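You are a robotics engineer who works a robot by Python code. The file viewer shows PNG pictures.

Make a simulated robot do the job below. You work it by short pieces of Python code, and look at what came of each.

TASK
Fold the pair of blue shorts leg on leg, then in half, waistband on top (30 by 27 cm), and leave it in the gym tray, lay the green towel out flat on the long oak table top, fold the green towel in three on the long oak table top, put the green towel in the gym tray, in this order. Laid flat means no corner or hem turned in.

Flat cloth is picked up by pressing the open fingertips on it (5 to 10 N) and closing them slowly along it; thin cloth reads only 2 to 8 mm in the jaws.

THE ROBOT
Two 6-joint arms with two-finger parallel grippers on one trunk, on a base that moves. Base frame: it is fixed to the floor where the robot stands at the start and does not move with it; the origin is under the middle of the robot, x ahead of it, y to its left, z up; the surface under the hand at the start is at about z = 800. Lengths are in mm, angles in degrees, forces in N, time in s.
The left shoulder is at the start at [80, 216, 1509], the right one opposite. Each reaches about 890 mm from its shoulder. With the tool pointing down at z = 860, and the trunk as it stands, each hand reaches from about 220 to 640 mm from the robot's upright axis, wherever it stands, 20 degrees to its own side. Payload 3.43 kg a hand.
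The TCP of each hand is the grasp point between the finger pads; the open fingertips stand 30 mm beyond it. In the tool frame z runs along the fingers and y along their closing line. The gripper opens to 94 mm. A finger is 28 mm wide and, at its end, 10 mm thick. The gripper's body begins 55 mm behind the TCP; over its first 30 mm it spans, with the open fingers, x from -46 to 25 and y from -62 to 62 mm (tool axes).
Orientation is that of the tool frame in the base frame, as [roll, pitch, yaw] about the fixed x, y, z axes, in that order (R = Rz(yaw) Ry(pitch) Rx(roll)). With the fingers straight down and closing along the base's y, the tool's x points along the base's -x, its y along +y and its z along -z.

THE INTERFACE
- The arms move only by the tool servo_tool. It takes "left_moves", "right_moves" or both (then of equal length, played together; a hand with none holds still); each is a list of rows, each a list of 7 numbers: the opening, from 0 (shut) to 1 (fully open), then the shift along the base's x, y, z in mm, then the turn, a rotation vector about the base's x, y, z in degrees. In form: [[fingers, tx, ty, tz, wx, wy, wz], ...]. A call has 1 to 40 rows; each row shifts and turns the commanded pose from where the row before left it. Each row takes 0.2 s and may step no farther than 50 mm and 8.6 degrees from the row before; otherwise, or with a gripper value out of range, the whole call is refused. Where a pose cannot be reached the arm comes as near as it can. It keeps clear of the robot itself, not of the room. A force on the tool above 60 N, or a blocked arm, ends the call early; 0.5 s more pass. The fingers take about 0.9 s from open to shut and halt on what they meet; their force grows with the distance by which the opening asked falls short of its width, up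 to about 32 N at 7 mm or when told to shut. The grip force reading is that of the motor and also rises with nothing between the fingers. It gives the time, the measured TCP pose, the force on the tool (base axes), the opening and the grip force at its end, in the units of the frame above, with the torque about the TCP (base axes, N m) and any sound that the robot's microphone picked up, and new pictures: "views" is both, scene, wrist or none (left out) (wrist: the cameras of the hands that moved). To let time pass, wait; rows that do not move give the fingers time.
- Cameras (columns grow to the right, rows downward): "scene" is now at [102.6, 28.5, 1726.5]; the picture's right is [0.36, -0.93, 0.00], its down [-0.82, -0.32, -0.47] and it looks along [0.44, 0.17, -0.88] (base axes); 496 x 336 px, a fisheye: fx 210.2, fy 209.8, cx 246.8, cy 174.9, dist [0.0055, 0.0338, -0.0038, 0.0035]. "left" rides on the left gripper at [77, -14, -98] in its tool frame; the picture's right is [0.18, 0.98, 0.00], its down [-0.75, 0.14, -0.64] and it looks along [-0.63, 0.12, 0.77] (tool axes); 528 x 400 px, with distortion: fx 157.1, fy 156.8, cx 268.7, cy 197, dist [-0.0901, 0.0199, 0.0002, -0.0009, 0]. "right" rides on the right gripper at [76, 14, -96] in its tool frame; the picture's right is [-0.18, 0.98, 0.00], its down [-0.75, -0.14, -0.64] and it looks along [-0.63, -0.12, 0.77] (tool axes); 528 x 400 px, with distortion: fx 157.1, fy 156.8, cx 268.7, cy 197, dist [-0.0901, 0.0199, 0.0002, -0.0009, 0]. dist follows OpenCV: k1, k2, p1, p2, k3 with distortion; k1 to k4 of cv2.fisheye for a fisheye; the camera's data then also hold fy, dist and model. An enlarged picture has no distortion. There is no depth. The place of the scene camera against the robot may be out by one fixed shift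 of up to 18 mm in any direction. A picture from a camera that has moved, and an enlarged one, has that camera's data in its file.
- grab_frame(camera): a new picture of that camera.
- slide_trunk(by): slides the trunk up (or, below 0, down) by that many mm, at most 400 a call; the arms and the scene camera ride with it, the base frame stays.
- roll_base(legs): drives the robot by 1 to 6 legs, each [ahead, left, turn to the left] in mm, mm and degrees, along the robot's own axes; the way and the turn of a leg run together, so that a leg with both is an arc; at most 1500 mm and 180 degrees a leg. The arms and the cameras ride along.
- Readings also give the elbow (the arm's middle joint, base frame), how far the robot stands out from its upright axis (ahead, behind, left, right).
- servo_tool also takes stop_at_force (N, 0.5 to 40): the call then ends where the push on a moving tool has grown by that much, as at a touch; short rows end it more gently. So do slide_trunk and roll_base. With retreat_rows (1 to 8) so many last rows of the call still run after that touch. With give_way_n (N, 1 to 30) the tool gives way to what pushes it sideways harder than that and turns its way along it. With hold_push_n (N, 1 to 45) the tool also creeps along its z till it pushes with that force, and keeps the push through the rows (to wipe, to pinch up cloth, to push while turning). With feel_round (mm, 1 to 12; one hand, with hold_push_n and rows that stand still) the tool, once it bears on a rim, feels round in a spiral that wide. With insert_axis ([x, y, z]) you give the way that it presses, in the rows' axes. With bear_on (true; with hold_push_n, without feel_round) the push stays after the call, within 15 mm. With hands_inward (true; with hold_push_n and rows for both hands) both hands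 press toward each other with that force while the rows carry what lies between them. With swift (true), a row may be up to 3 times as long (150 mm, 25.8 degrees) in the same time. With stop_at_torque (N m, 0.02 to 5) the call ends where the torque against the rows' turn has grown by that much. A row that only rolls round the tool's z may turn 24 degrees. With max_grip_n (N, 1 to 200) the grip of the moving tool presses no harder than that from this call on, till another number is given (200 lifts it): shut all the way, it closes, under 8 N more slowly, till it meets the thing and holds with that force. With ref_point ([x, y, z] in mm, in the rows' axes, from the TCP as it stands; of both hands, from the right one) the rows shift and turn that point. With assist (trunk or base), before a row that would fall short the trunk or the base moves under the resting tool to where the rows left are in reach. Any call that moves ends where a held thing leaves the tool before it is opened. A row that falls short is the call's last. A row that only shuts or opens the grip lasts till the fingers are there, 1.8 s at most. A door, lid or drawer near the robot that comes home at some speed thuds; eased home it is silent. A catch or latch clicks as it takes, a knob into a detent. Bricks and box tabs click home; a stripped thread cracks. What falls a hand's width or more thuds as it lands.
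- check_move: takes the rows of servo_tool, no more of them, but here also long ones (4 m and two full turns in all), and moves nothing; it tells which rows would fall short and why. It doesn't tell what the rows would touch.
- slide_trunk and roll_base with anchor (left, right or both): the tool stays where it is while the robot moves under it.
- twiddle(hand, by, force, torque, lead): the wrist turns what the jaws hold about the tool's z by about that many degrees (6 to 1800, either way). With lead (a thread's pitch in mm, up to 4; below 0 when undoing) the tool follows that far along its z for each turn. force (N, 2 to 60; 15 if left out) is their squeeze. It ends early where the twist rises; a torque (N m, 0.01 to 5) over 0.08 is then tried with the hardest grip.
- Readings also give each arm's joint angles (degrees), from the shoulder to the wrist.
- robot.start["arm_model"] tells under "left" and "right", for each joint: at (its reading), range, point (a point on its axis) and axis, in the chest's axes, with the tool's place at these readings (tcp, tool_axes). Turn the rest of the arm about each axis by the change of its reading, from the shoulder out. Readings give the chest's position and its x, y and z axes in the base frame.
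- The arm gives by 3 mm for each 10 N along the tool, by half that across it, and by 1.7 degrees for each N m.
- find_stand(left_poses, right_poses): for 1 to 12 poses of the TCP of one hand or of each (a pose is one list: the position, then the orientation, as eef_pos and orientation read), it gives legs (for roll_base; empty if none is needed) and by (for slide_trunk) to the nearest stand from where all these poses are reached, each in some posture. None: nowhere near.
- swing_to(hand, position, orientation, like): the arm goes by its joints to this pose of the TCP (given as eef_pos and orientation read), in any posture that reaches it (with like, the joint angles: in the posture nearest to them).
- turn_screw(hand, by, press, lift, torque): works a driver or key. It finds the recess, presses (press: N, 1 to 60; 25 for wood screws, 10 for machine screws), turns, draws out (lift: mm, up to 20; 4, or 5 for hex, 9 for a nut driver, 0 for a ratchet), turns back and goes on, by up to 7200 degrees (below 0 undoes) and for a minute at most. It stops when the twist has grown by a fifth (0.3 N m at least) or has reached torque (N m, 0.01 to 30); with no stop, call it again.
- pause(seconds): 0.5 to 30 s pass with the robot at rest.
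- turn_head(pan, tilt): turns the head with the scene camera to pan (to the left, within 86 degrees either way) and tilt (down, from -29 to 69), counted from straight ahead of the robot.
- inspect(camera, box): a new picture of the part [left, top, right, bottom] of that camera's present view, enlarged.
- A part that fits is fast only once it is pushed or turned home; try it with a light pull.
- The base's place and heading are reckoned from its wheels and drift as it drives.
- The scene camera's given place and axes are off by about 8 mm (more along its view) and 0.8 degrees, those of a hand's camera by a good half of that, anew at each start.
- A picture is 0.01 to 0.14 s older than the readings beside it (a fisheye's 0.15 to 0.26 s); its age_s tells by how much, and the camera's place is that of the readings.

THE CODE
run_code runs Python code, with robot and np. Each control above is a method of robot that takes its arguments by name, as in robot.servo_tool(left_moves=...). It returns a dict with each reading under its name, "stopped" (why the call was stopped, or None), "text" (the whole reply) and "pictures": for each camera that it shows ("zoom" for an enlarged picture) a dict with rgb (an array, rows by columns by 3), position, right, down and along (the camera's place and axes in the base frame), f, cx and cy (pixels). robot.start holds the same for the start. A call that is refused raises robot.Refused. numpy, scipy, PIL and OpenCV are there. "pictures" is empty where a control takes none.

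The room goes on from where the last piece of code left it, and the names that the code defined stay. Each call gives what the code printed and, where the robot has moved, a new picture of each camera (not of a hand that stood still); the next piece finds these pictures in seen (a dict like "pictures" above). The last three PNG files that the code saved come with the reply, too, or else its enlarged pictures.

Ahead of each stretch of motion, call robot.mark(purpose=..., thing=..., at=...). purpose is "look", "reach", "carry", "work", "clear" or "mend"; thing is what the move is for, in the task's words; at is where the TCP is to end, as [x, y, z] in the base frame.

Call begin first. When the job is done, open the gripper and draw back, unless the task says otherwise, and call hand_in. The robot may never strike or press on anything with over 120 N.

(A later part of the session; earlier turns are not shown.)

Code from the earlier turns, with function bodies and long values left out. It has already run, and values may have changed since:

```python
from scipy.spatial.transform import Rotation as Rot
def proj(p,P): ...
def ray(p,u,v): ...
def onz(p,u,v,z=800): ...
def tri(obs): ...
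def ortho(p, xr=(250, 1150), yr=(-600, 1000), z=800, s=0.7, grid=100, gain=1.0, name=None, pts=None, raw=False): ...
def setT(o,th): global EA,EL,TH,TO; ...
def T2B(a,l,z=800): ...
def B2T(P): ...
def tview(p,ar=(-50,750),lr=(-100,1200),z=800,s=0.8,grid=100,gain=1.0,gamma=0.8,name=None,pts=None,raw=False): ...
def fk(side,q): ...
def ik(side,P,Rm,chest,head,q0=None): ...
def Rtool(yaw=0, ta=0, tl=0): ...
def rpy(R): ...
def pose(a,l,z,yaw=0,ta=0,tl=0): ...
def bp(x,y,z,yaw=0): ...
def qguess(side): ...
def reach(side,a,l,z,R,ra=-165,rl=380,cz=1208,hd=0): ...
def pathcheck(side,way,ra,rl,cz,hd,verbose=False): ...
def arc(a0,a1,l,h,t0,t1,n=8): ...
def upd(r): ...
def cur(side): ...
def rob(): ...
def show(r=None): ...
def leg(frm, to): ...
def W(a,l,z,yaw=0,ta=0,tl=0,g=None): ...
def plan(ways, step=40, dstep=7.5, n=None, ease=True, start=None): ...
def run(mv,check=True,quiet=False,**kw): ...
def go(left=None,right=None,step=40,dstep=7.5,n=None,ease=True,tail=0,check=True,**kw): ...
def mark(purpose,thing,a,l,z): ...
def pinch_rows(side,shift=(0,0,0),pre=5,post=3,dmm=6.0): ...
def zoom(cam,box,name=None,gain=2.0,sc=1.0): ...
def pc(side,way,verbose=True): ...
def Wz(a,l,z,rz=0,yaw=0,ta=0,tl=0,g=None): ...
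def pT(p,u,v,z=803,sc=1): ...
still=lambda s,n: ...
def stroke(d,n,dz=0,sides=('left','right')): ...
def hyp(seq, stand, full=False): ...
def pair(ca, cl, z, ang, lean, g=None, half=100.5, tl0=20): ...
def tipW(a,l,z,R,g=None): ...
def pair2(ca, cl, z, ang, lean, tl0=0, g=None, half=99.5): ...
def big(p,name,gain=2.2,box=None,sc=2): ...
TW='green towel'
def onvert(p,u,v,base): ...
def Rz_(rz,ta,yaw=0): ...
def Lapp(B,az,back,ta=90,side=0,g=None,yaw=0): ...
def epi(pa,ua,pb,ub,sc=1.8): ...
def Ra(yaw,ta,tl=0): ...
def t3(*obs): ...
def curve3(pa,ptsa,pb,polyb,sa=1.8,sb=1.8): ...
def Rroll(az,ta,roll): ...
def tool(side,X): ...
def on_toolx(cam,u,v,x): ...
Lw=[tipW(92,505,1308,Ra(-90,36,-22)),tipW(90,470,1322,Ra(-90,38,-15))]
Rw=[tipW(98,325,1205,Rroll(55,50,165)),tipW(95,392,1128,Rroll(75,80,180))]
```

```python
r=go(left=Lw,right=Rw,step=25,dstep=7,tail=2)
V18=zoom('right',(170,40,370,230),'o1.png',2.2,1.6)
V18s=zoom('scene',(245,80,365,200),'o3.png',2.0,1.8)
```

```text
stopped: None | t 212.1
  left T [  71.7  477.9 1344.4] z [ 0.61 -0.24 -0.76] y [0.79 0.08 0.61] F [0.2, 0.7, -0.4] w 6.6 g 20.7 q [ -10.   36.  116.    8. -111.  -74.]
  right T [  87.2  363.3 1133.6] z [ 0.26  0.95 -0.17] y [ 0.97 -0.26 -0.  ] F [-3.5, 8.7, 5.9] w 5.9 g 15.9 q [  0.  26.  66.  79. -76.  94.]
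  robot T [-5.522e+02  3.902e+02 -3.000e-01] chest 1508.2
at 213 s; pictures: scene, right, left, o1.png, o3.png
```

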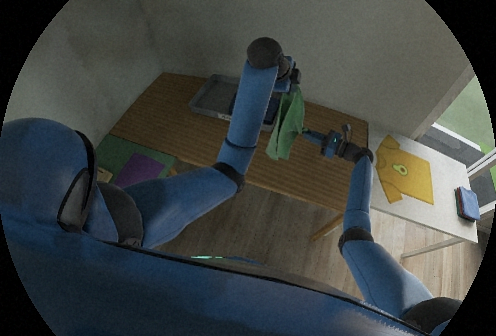

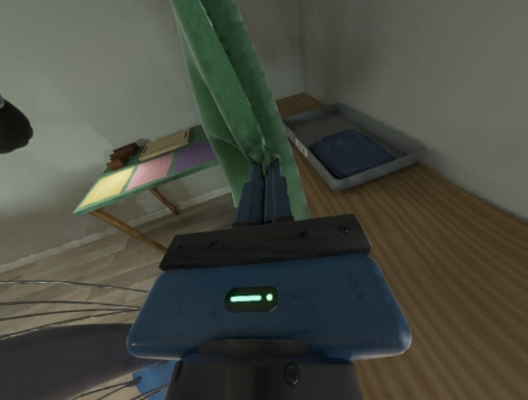

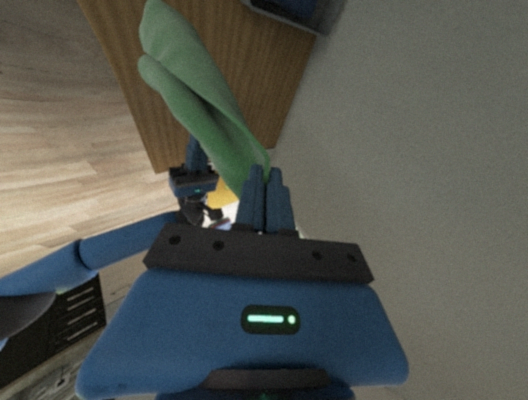

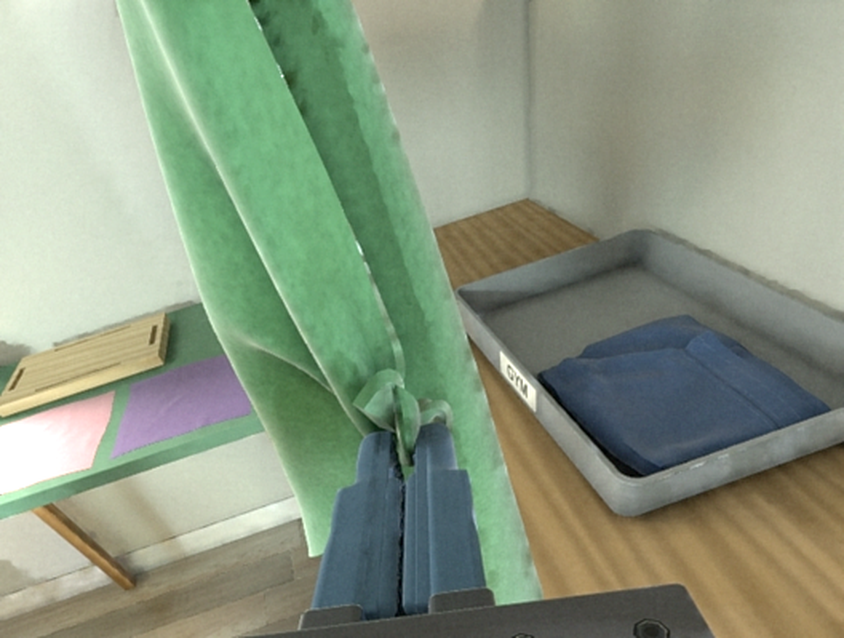

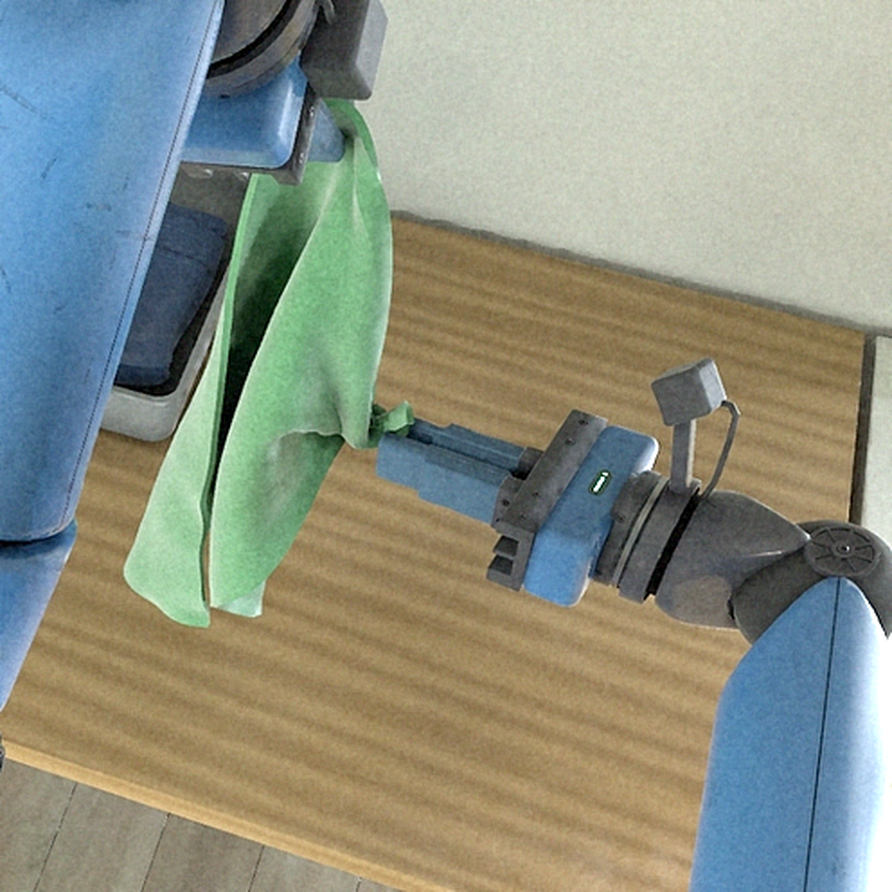

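```python
p,R=cur('right')
v=-55*R[:,2]+np.array([0,0,-30])
rows=[[.6,0,0,-1,0,0,0],[.6,0,0,-1,0,0,0],[.6,0,0,-2,0,0,0]]+[[.6]+[float(x) for x in v/4]+[0,0,0]]*4+[[.6,0,0,0,0,0,0]]*3
r=run(dict(right_moves=rows),check=False)
V19=zoom('right',(170,40,370,230),'o1.png',2.2,1.8)
V19s=zoom('scene',(245,80,365,200),'o3.png',2.0,1.8)
V19l=zoom('left',(110,0,310,220),'o2.png',2.2,1.8)
```

```text
stopped: None | t 219.6
  left T [  71.8  477.8 1344.2] z [ 0.61 -0.24 -0.76] y [0.79 0.08 0.61] F [0.4, 0.9, 0.0] w 6.6 g 20.5 q [ -10.   36.  116.    8. -111.  -74.]
  right T [  73.2  310.9 1108.4] z [ 0.25  0.95 -0.17] y [ 0.97 -0.26 -0.  ] F [-3.0, 9.1, 5.3] w 56.1 g 0.0 q [  6.  24.  63.  80. -82.  89.]
  robot T [-5.521e+02  3.902e+02 -3.000e-01] chest 1508.2
at 221 s; pictures: scene, right, o1.png, o3.png, o2.png
```

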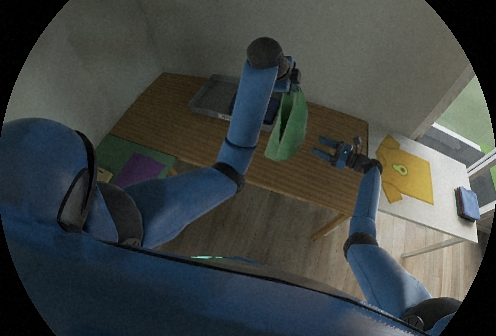

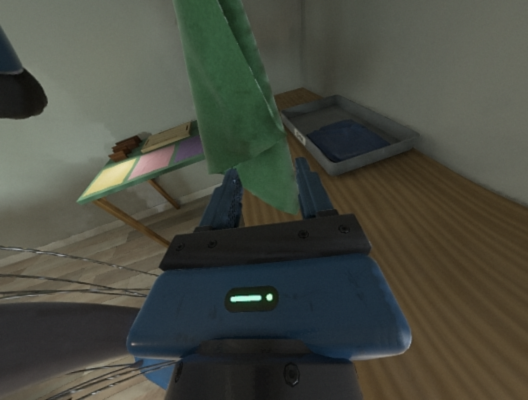

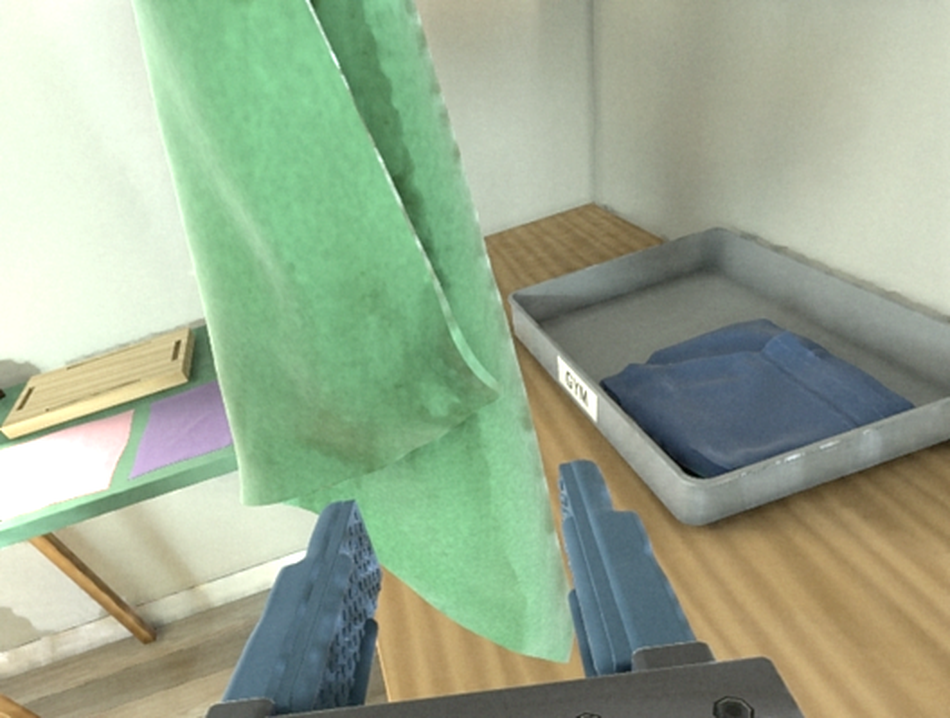

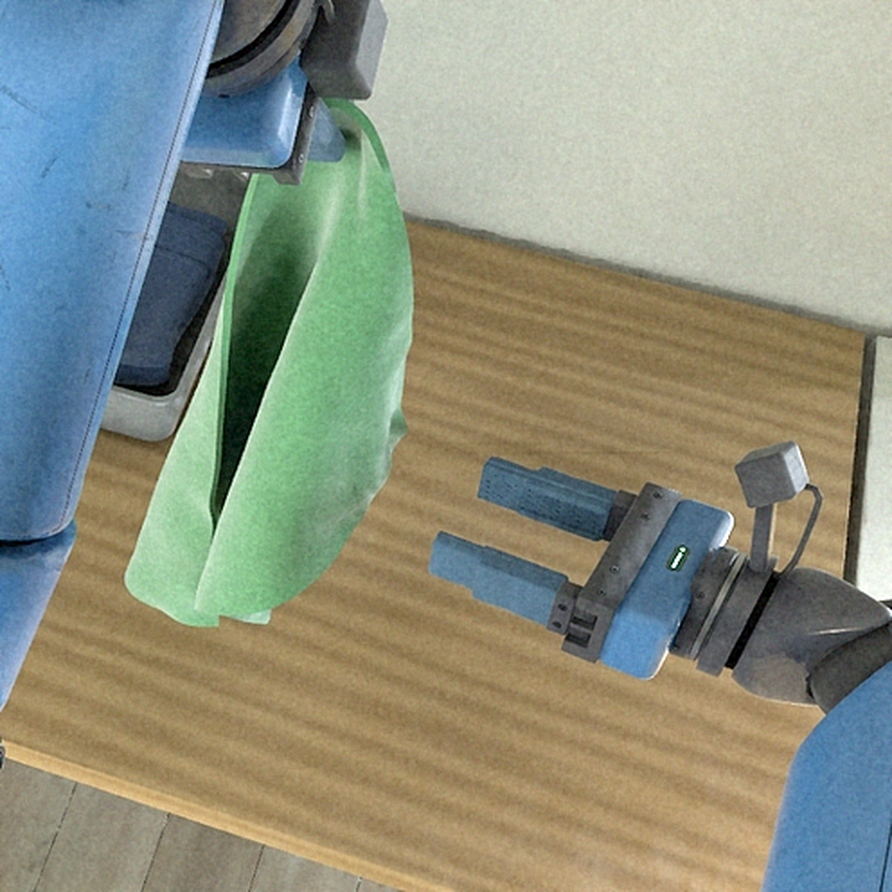

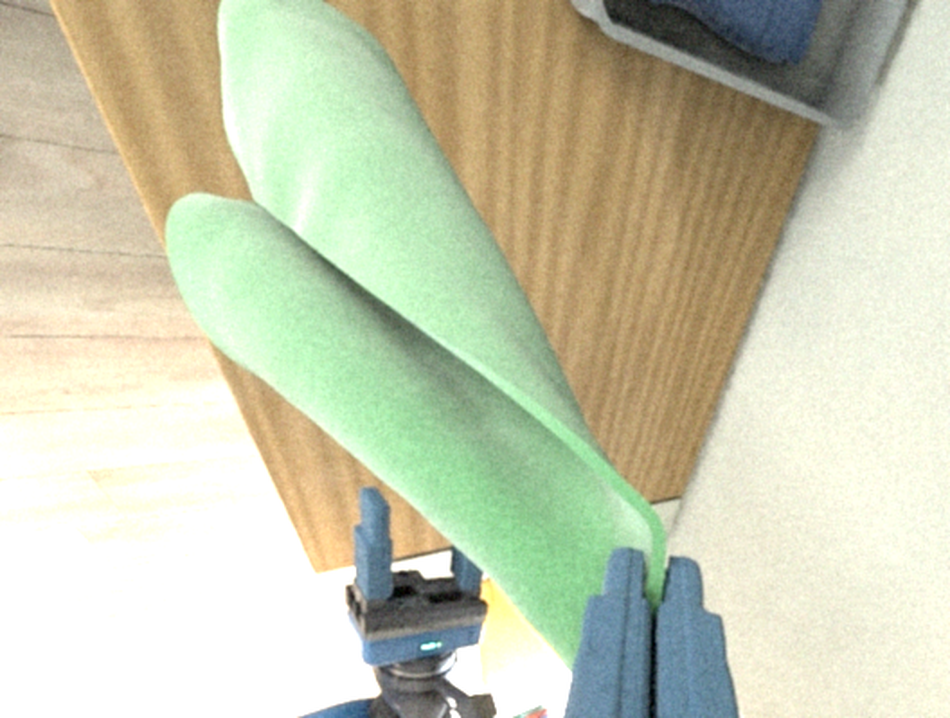

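```python
tipL=cur('left')[0]+30*cur('left')[1][:,2]; tipR=tipL
print('hold',np.round(B2T(tipL)))
print('P',t3((V19,497,393,1.8),(V19s,406,428,1.8)))
print('hem bend',t3((V19,440,290,1.8),(V19s,412,335,1.8)))
print('lower hem',t3((V19,350,478,1.8),(V19s,340,555,1.8)))
print('lower fold',t3((V19,245,503,1.8),(V19s,225,615,1.8),(V19l,180,205,1.8)))
print('bottom',t3((V19,570,660,1.8),(V19s,268,622,1.8)))
V20=zoom('right',(235,105,305,175),'o1.png',2.4,1.8)
for yaw,ta,tl in [(-180,38,-15),(-175,30,-25),(-170,20,-40),(-180,15,-50)]:
    pc('left',[tipW(90,470,1322,Ra(-135,(38+ta)/2,(tl-15)/2)),tipW(90,470,1322,Ra(yaw,ta,tl))])
```

```text
hold [  90.  471. 1321.]
P (array([ 109.,  381., 1115.]), 225, [[5.1, -9.0], [-0.7, 5.1]])
hem bend (array([ 112.,  395., 1158.]), 182, [[22.5, -50.4], [-5.0, 23.6]])
lower hem (array([  45.,  398., 1083.]), 254, [[-5.0, 10.1], [-0.7, -6.9]])
lower fold (array([-1.000e+00,  4.590e+02,  1.048e+03]), 288, [[8.3, 3.9], [-7.7, -6.4], [-6.6, 13.5]])
bottom (array([134., 429., 859.]), 467, [[-3.0, 6.4], [-1.5, -6.4]])
    left [  72.  477. 1345.] err 0 [ -10.   36.  116.    8. -111. -119.] elbow [-232.  560. 1237.] cam [  60.  558. 1439.]
    left [  72.  477. 1345.] err 0 [ -10.   36.  116.    8. -111. -164.] elbow [-232.  560. 1237.] cam [  73.  507. 1466.]
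    left [  74.  480. 1345.] err 0 [  -8.   38.  113.   15. -113. -116.] elbow [-223.  571. 1244.] cam [  71.  568. 1433.]
    left [  75.  482. 1345.] err 0 [  -5.   39.  111.   23. -114. -154.] elbow [-216.  582. 1250.] cam [  95.  536. 1456.]
    left [  76.  483. 1345.] err 0 [  -4.   39.  110.   26. -113. -113.] elbow [-215.  587. 1250.] cam [  84.  581. 1421.]
    left [  81.  489. 1343.] err 0 [   2.   41.  102.   44. -113. -143.] elbow [-206.  612. 1259.] cam [ 123.  570. 1428.]
    left [  77.  486. 1344.] err 0 [  -1.   39.  108.   33. -113. -111.] elbow [-214.  598. 1251.] cam [  92.  589. 1412.]
    left [  83.  493. 1340.] err 0 [   5.   41.   96.   55. -110. -152.] elbow [-206.  627. 1259.] cam [ 135.  575. 1418.]
at 223 s; pictures: o1.png
```

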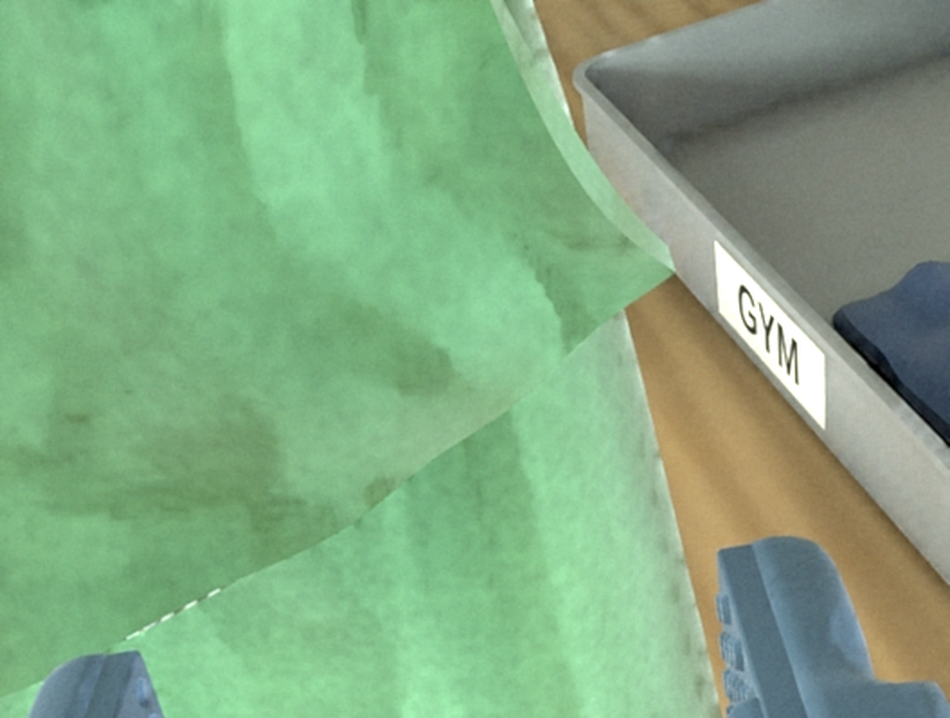

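```python
Lw=[tipW(92,470,1322,Ra(-135,30,-27)),tipW(95,470,1322,Ra(-182,21,-40))]
Rw=[tipW(35,325,1108,Rroll(72,85,180)),tipW(-10,335,1112,Rroll(70,90,180))]
pc('left',Lw);pc('right',Rw)
r=go(left=Lw,right=Rw,step=25,dstep=7,tail=4)
V21=zoom('right',(170,40,370,230),'o1.png',2.2,1.8)
V21s=zoom('scene',(245,80,365,200),'o3.png',2.0,1.8)
V21l=zoom('left',(140,0,400,240),'o2.png',2.2,1.8)
```

```text
left [  78.  483. 1345.] err 0 [  -4.   39.  110.   25. -113. -113.] elbow [-217.  586. 1249.] cam [  84.  581. 1422.]
    left [  85.  489. 1343.] err 0 [   2.   41.  101.   43. -111. -156.] elbow [-206.  612. 1259.] cam [ 125.  558. 1439.]
    right [  26.  297. 1111.] err 0 [  9.  14.  76.  85. -81.  91.] elbow [-351.  154. 1166.] cam [  -2.  210. 1196.]
    right [ -20.  307. 1112.] err 0 [  9.   5.  84.  90. -79.  90.] elbow [-404.  163. 1151.] cam [ -54.  215. 1189.]
stopped: None | t 226.5
  left T [  85.6  487.8 1343.4] z [ 0.33 -0.63 -0.71] y [-0.15 -0.77  0.61] F [-3.7, 2.7, 3.4] w 6.4 g 19.6 q [   2.   41.  101.   43. -111. -156.]
  right T [ -20.2  306.5 1112. ] z [ 0.34  0.94 -0.  ] y [ 0.94 -0.34  0.  ] F [-4.1, 9.7, 6.3] w 56.1 g 0.0 q [  8.   6.  84.  90. -79.  90.]
  robot T [-5.522e+02  3.902e+02 -3.000e-01] chest 1508.2
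at 228 s; pictures: scene, right, left, o1.png, o3.png, o2.png
```

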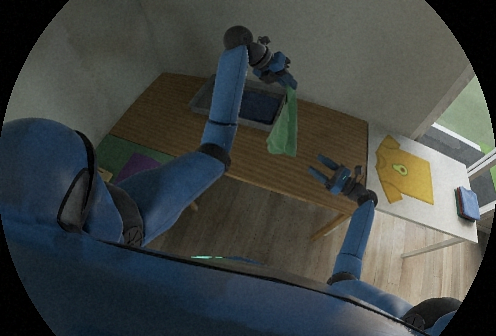

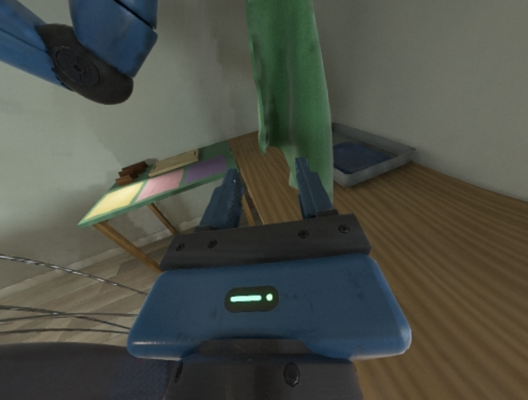

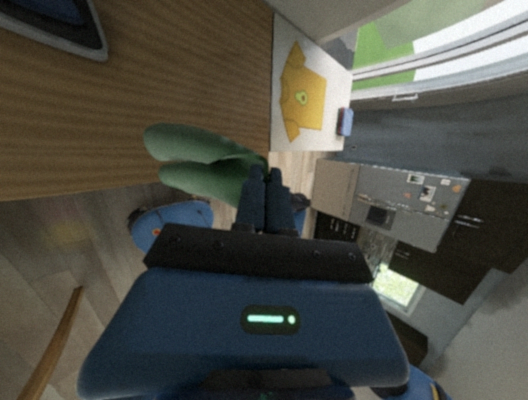

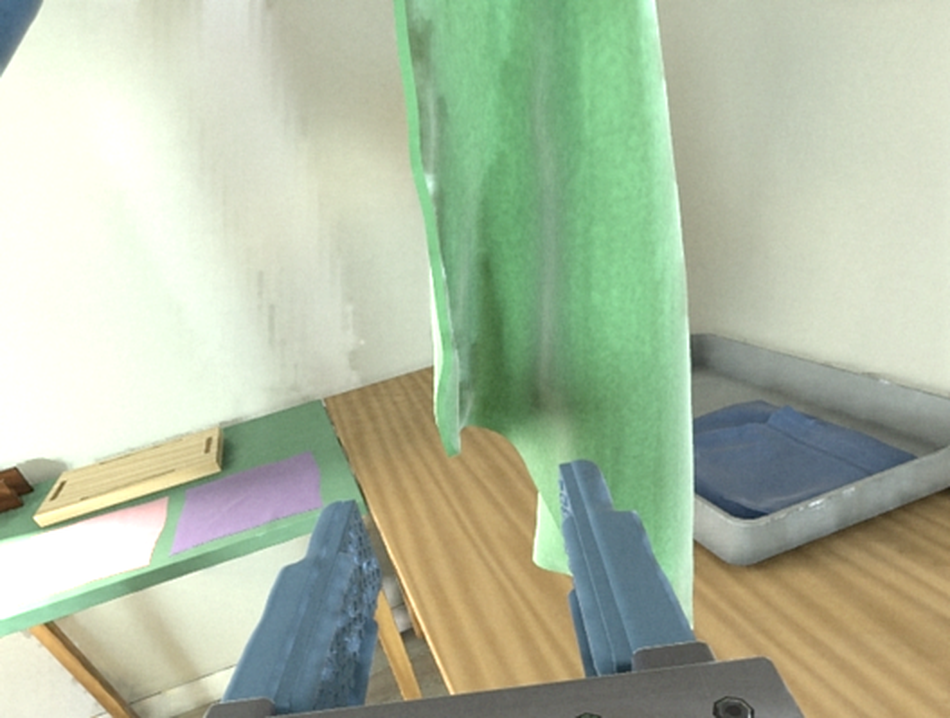

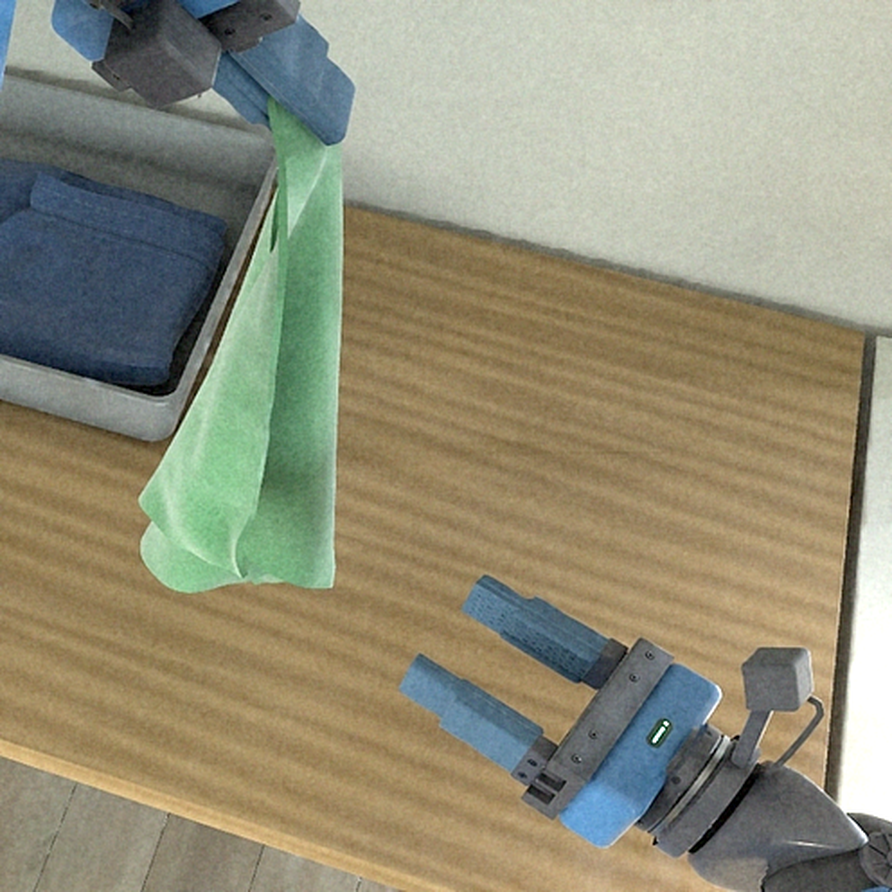

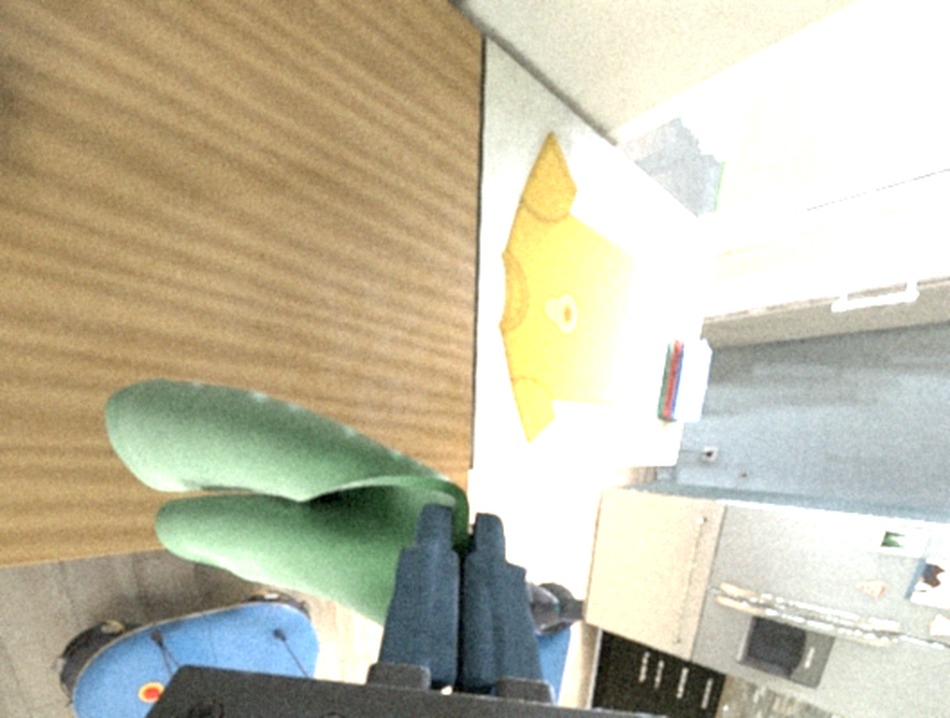

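```python
tipL=cur('left')[0]+30*cur('left')[1][:,2]; tipR=tipL
X,res=tri([(V21,452/1.8,455/1.8),(V21s,240/1.8,577/1.8)]); print(np.round(B2T(X)),res,np.linalg.norm(X-tipL),tool('right',X))
p,R=cur('right')
d=ray(V21,452/1.8,455/1.8)
for s in (200,220,240,260): 
    X=V21['position']+s*d; print(s,np.round(B2T(X)),round(np.linalg.norm(X-tipL)),tool('right',X),np.round(proj(V21s,X)*1.8))
print('tips in scene',np.round(proj(V21s,p+30*R[:,2]+33*R[:,1])*1.8),np.round(proj(V21s,p+30*R[:,2]-33*R[:,1])*1.8))
print('lower hem',t3((V21,465,425,1.8),(V21s,185,540,1.8)))
print('hem',t3((V21,440,280,1.8),(V21s,258,500,1.8)))
```

```text
[  12.  447. 1075.] [array([-4. ,  5.2]), array([ 1.3, -4.9])] 261.4172815479909 [-36.5 -17.4 143.6]
200 [   3.  389. 1105.] 249 [-6.5 -6.3 85.8] [344. 581.]
220 [   7.  407. 1097.] 250 [-14.7  -8.4 103.9] [313. 574.]
240 [  11.  425. 1089.] 252 [-22.8 -10.5 122.1] [282. 568.]
260 [  15.  443. 1081.] 256 [-31.  -12.6 140.2] [253. 561.]
tips in scene [469. 585.] [405. 662.]
lower hem (array([  31.,  487., 1071.]), 260, [[-4.3, 5.5], [1.8, -5.8]])
hem (array([  20.,  448., 1145.]), 194, [[-7.5, 10.4], [3.7, -7.9]])
at 228 s; pictures: none, as the robot has not moved
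```

```python
Rp=Rroll(70,90,180)
mark('reach',TW,16,451,1092)
r=go(right=[tipW(5,420,1092,Rp,g=.43)],step=25)
V22=zoom('right',(200,90,340,220),'o1.png',2.2,1.8)
V22s=zoom('scene',(260,115,330,180),'o3.png',2.0,1.6)
```

```text
stopped: None | t 230.2
  left T [  85.5  487.7 1343.5] z [ 0.33 -0.63 -0.71] y [-0.15 -0.77  0.61] F [-3.1, 1.6, 1.7] w 6.6 g 21.1 q [   2.   41.  101.   43. -111. -156.]
  right T [  -5.6  392.6 1092.3] z [0.34 0.94 0.  ] y [ 0.94 -0.34  0.  ] F [-3.6, 9.1, 6.4] w 41.1 g 0.1 q [ -4.   8.  78.  92. -66.  85.]
  robot T [-5.522e+02  3.902e+02 -3.000e-01] chest 1508.2
at 231 s; pictures: scene, right, o1.png, o3.png
```

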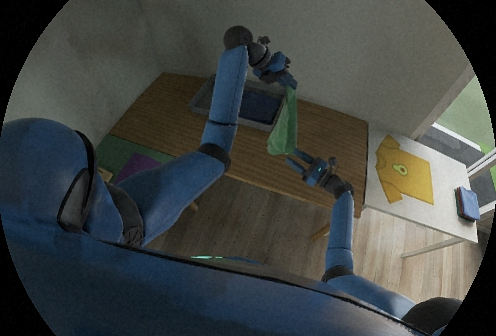

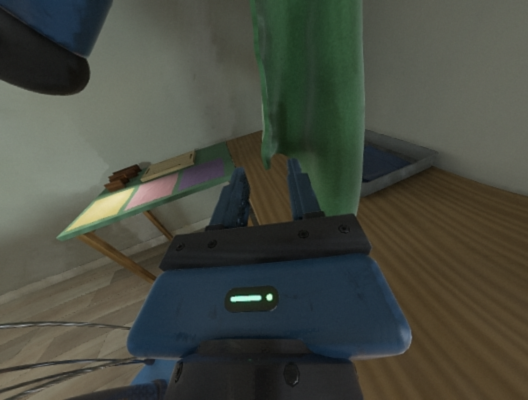

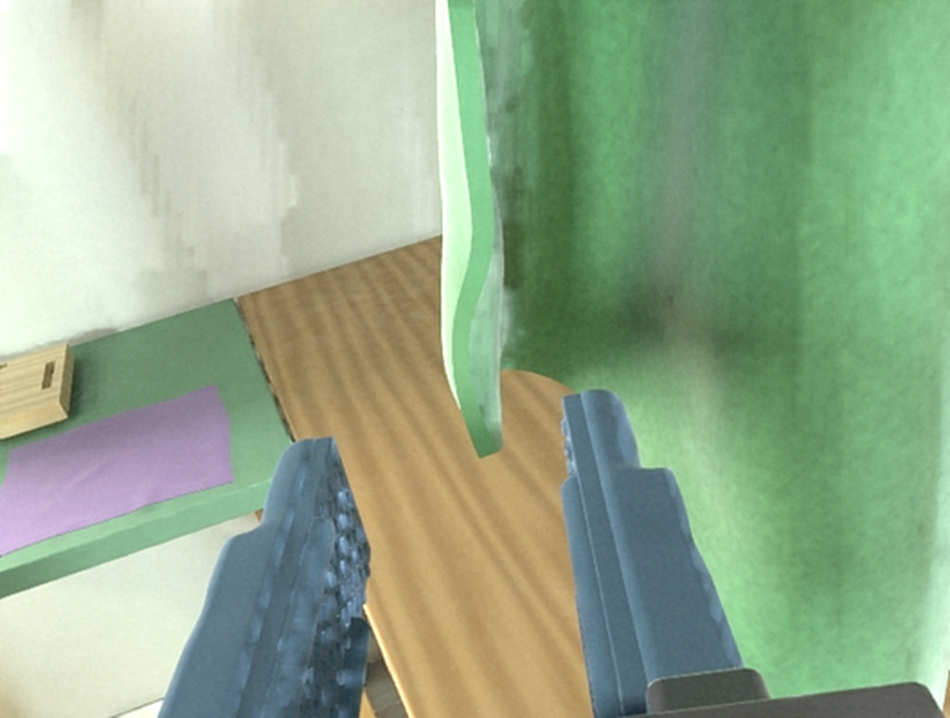

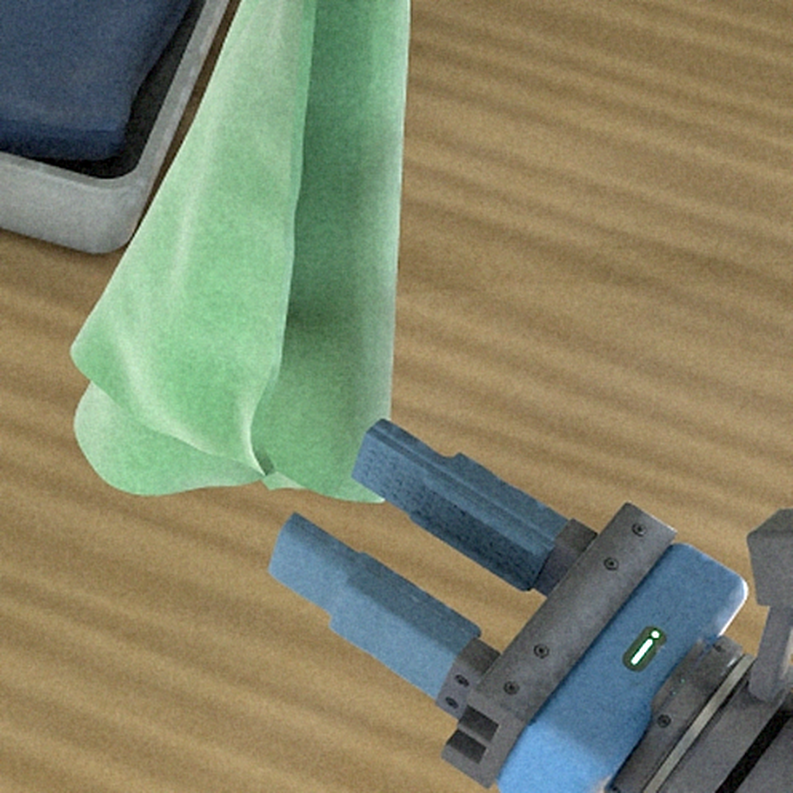

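```python
X,res=tri([(V21,452/1.8,455/1.8),(V22,490/1.8,455/1.8)]); print(np.round(B2T(X)),res,tool('right',X))
p,R=cur('right')
q=proj(V22s,p+30*R[:,2])*1.6; print('tip mid in scene',q)
off=np.array([(367+281)/2,(448+545)/2])-q; print(off)
X,res=tri([(V22s,(266-off[0])/1.6,(474-off[1])/1.6),(V22,490/1.8,455/1.8)]); print(np.round(B2T(X)),res,tool('right',X))
t=tool('right',X)
r=go(right=[(p+(t[2]+3)*R[:,2]+(t[0]+15)*R[:,0]+(t[1]-2)*R[:,1],R,.43)],step=16)
V23=zoom('right',(200,90,340,220),'o1.png',2.2,1.5)
V23s=zoom('scene',(260,115,330,180),'o3.png',2.0,1.6)
```

```text
[  15.  440. 1082.] [array([ 0.4, -0.3]), array([-0.8,  0.5])] [-10.    3.3  51.3]
tip mid in scene [320.68376625 475.87524599]
[ 3.31623375 20.62475401]
[  16.  443. 1080.] [array([ 0.2, -0.9]), array([-0.8,  1.1])] [-12.2   3.   54.7]
stopped: None | t 233.3
  left T [  85.7  487.9 1343.4] z [ 0.33 -0.63 -0.71] y [-0.15 -0.77  0.61] F [-3.2, 1.6, 1.6] w 6.6 g 21.0 q [   2.   41.  101.   43. -111. -156.]
  right T [  15.2  446.1 1095. ] z [0.34 0.94 0.  ] y [ 0.94 -0.34  0.  ] F [-3.5, 8.8, 5.6] w 41.1 g 0.1 q [-11.  12.  72.  93. -59.  83.]
  robot T [-5.521e+02  3.902e+02 -3.000e-01] chest 1508.2
at 234 s; pictures: scene, right, o1.png, o3.png
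```

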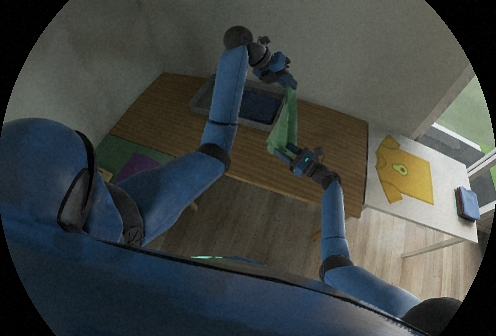

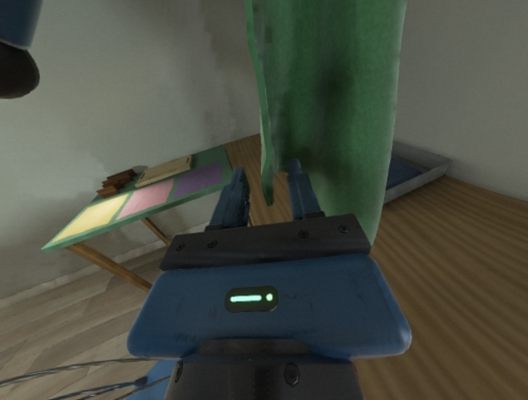

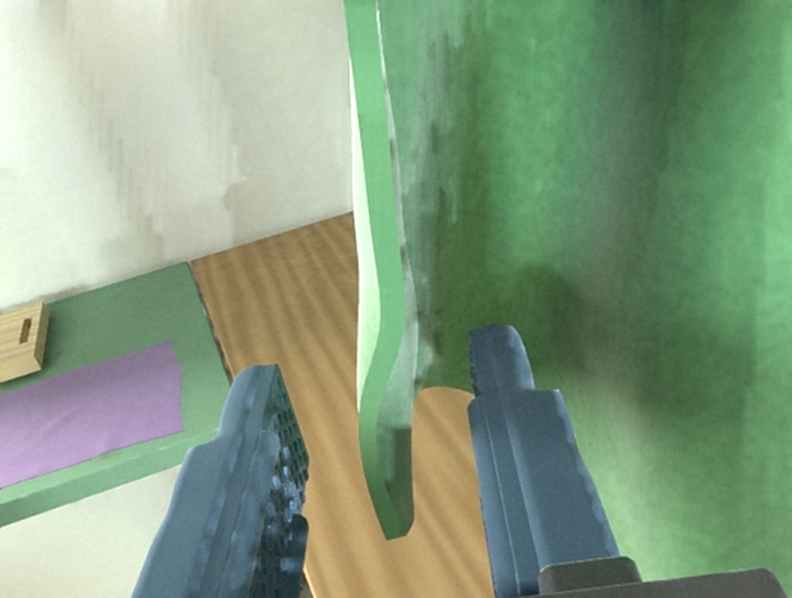

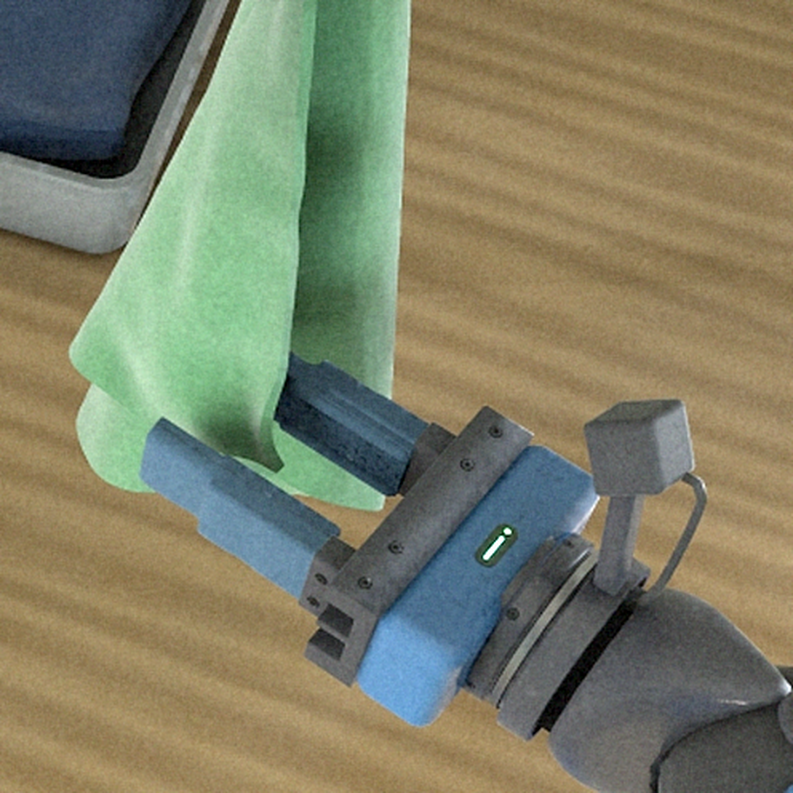

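```python
r=run(dict(right_moves=[[0,0,0,0,0,0,0]]*2),check=False,max_grip_n=18)
mark('work',TW,20,182,1290)
Lw=[tipW(85,462,1312,Ra(-155,26,-32)),tipW(60,440,1290,Ra(-120,30,-26)),tipW(30,417,1262,Ra(-90,33,-22))]
Rw=[tipW(35,352,1112,Rroll(68,80,180)),tipW(35,235,1185,Rroll(48,52,155)),tipW(30,183,1262,Ra(-90,33,8))]
print([round(np.linalg.norm((a[0]+30*a[1][:,2])-(b[0]+30*b[1][:,2]))) for a,b in zip(Lw,Rw)])
pc('left',Lw);pc('right',Rw)
mv=plan(dict(left=Lw,right=Rw),step=25,dstep=7)
def seps(mv):
    o={}
    for s in('left','right'):
        p,R=cur(s); L=[]
        for row in mv[s+'_moves']:
            p=p+row[1:4]; R=Rot.from_rotvec(np.radians(row[4:7])).as_matrix()@R; L.append(p+30*R[:,2])
        o[s]=np.array(L)
    return np.round(np.linalg.norm(o['left']-o['right'],axis=1))
print(seps(mv)); print(robot.check_move(**mv)['text'])
```

```text
stopped: None | t 236.2
  left T [  85.5  487.7 1343.5] z [ 0.33 -0.63 -0.71] y [-0.15 -0.77  0.61] F [-3.1, 1.7, 1.8] w 6.6 g 21.3 q [   2.   41.  101.   43. -111. -156.]
  right T [  15.6  445.9 1095.5] z [0.34 0.94 0.  ] y [ 0.94 -0.34 -0.  ] F [-4.1, 9.1, 4.1] w 7.0 g 27.1 q [-11.  13.  72.  93. -59.  84.]
  robot T [-5.522e+02  3.902e+02 -3.000e-01] chest 1508.2
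[234, 232, 234]
    left [  73.  477. 1335.] err 0 [  -3.   38.  108.   32. -112. -131.] elbow [-220.  593. 1245.] cam [  99.  564. 1421.]
    left [  46.  453. 1313.] err 0 [  -9.   32.  116.   21. -111.  -97.] elbow [-250.  570. 1221.] cam [  39.  558. 1379.]
    left [  14.  428. 1285.] err 0 [ -15.   25.  122.   12. -109.  -67.] elbow [-291.  555. 1196.] cam [ -30.  534. 1333.]
    right [  24.  325. 1117.] err 0 [  5.  11.  85.  78. -74.  99.] elbow [-370.  165. 1159.] cam [  -7.  248. 1210.]
    right [  19.  217. 1203.] err 0 [ 11.  13. 115.  43. -93. 112.] elbow [-357.  151. 1164.] cam [ -28.  214. 1319.]
    right [  14.  179. 1287.] err 8 [   3.   24.  126.   11. -115.   94.] elbow [-291.  163. 1193.] cam [ -42.  242. 1378.]
[237. 236. 234. 233. 233. 233. 235. 235. 234. 233. 233. 232. 232. 231.
 231. 232. 233. 234. 234. 234.]
right hand would fall short: row 19, 20 (row 19: joint 5 at its end (1 is at the shoulder); short by 5.0 mm and 2.0 degrees; no clear posture reaches the last pose from here; it does with the base -71.0 mm ahead and 71.0 to the left; it does with the tool turned by [12.0, -4.0, 8.0] degrees about the base axes; with assist the robot looks for a place from which the rows are in reach)
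at 237 s; pictures: scene, right
```

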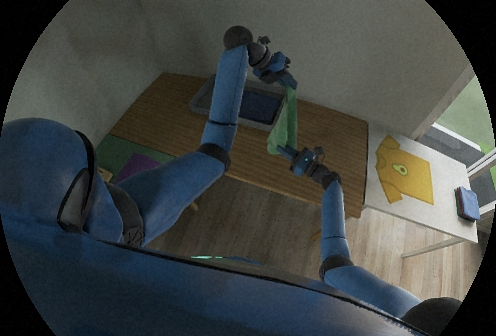

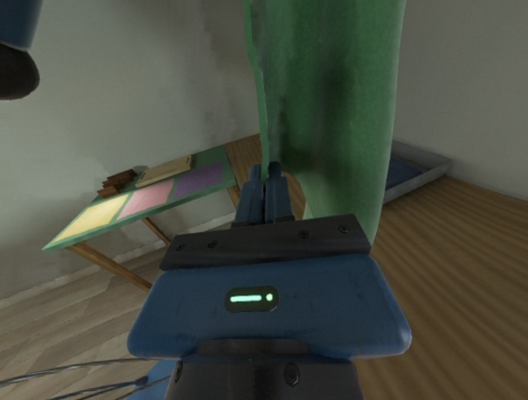

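```python
Lw=[tipW(80,462,1312,Ra(-155,27,-32)),tipW(45,440,1282,Ra(-120,33,-26)),tipW(0,418,1245,Ra(-90,39,-22))]
Rw=[tipW(32,352,1110,Rroll(68,80,180)),tipW(22,235,1175,Rroll(45,54,155)),tipW(0,182,1245,Ra(-90,39,8))]
mv=plan(dict(left=Lw,right=Rw),step=25,dstep=7); print(seps(mv))
for k in mv: mv[k]+=[[0,0,0,0,0,0,0]]*3
r=run(mv)
V24s=zoom('scene',(240,95,385,220),'o3.png',2.0,1.8)
V24r=zoom('right',(60,0,400,260),'o1.png',2.0,1.5)
V24l=zoom('left',(60,0,400,260),'o2.png',2.0,1.5)
```

```text
[237. 236. 235. 234. 234. 234. 236. 236. 235. 234. 233. 233. 232. 231.
 232. 233. 234. 235. 236. 236.]
stopped: None | t 243.8
  left T [ -18.9  429.  1266.4] z [ 0.62 -0.35 -0.71] y [0.78 0.12 0.62] F [-1.3, 1.7, 1.0] w 6.8 g 21.6 q [ -17.   16.  130.    8. -101.  -68.]
  right T [ -19.2  178.1 1268.1] z [ 0.63  0.13 -0.76] y [ 0.77 -0.05  0.63] F [-0.5, 4.5, 0.2] w 6.6 g 26.7 q [   4.   16.  134.   11. -110.   94.]
  robot T [-5.521e+02  3.902e+02 -3.000e-01] chest 1508.2
at 245 s; pictures: scene, right, left, o3.png, o1.png, o2.png
```

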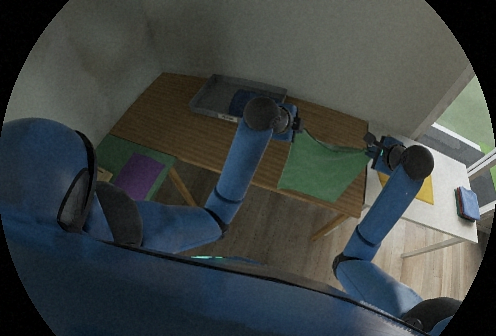

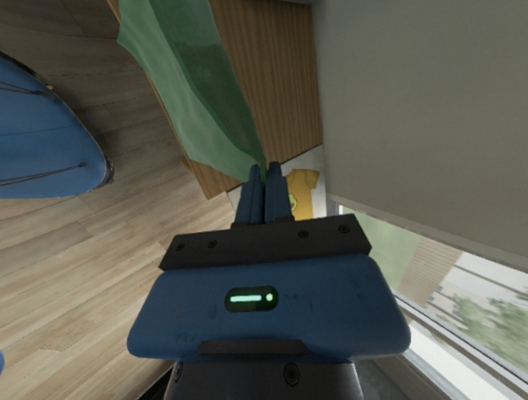

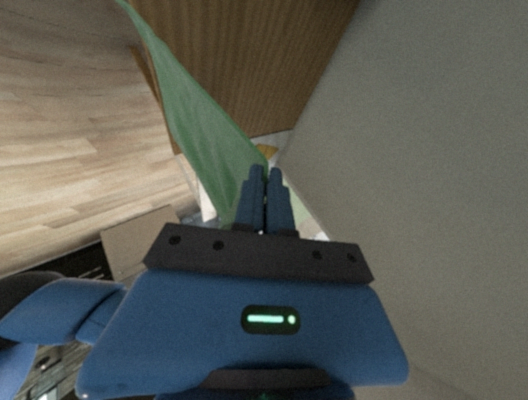

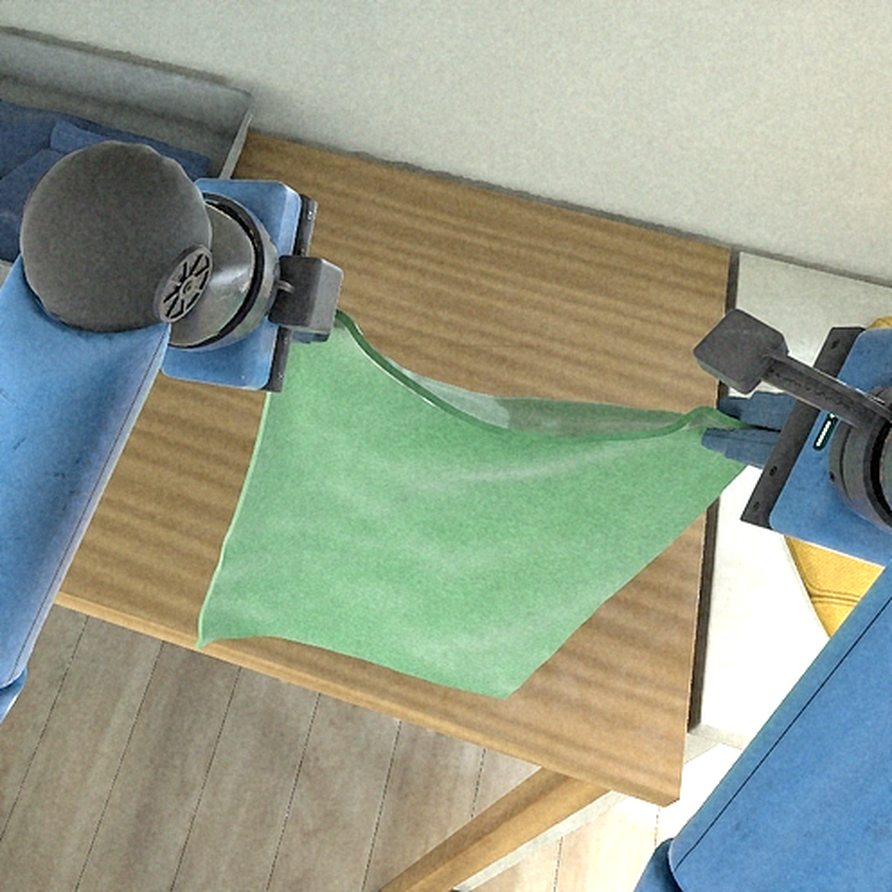

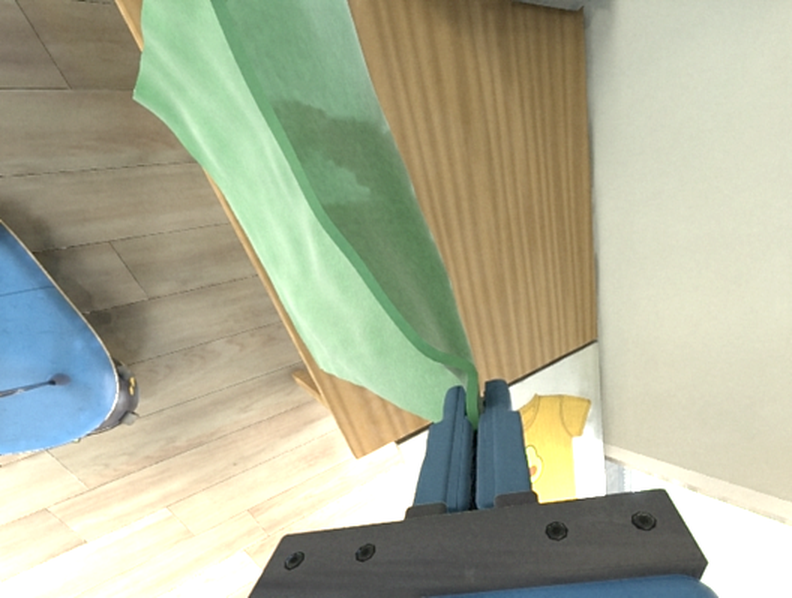

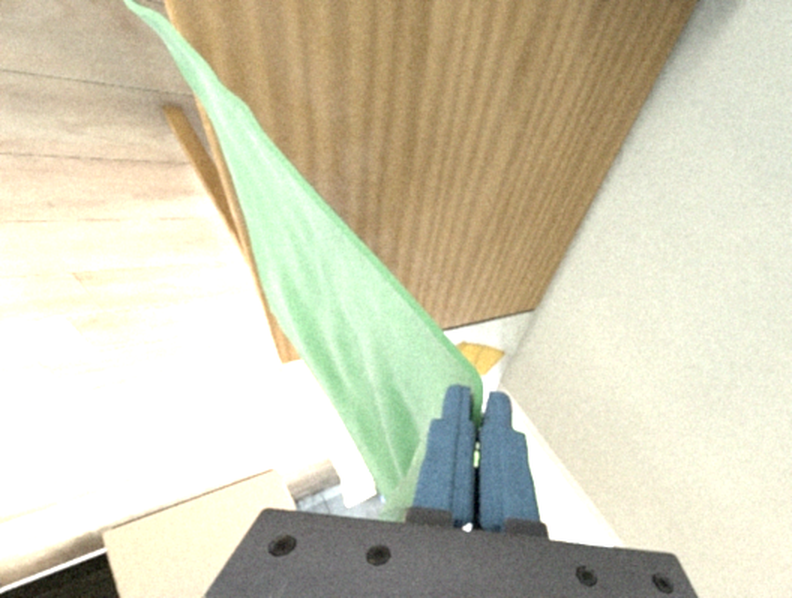

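```python
tipR=cur('right')[0]+30*cur('right')[1][:,2]
print('S',t3((V24s,200,647,1.8),(V24r,133,97,1.5),(V24l,127,3,1.5)))
print('R',t3((V24s,508,697,1.8),(V24r,328,372,1.5),(V24l,288,340,1.5)))
tipR=T2B(0,300,1245)
print('top hem'); curve3(V24s,[(370,352),(420,393),(480,425),(560,439),(640,438),(690,420)],V24r,[(215,0),(270,120),(320,210),(380,290),(430,350),(465,368)],1.8,1.5)
```

```text
S (array([-46., 419., 861.]), 453, [[-1.0, -4.8], [-3.2, 6.7], [0.7, -2.1]])
R (array([-15., 161., 912.]), 334, [[7.4, -6.6], [-7.0, 2.1], [-0.5, -4.1]])
top hem
    (370, 352) [-351.  408. 1615.] 21365.8
    (420, 393) [ -63.  350. 1274.] 3586.1
    (480, 425) [ -71.  317. 1273.] 930.1
    (560, 439) [ -72.  280. 1282.] 222.8
    (640, 438) [ -70.  248. 1295.] 125.8
    (690, 420) [ -62.  232. 1309.] 81.4
at 245 s; pictures: none, as the robot has not moved
```

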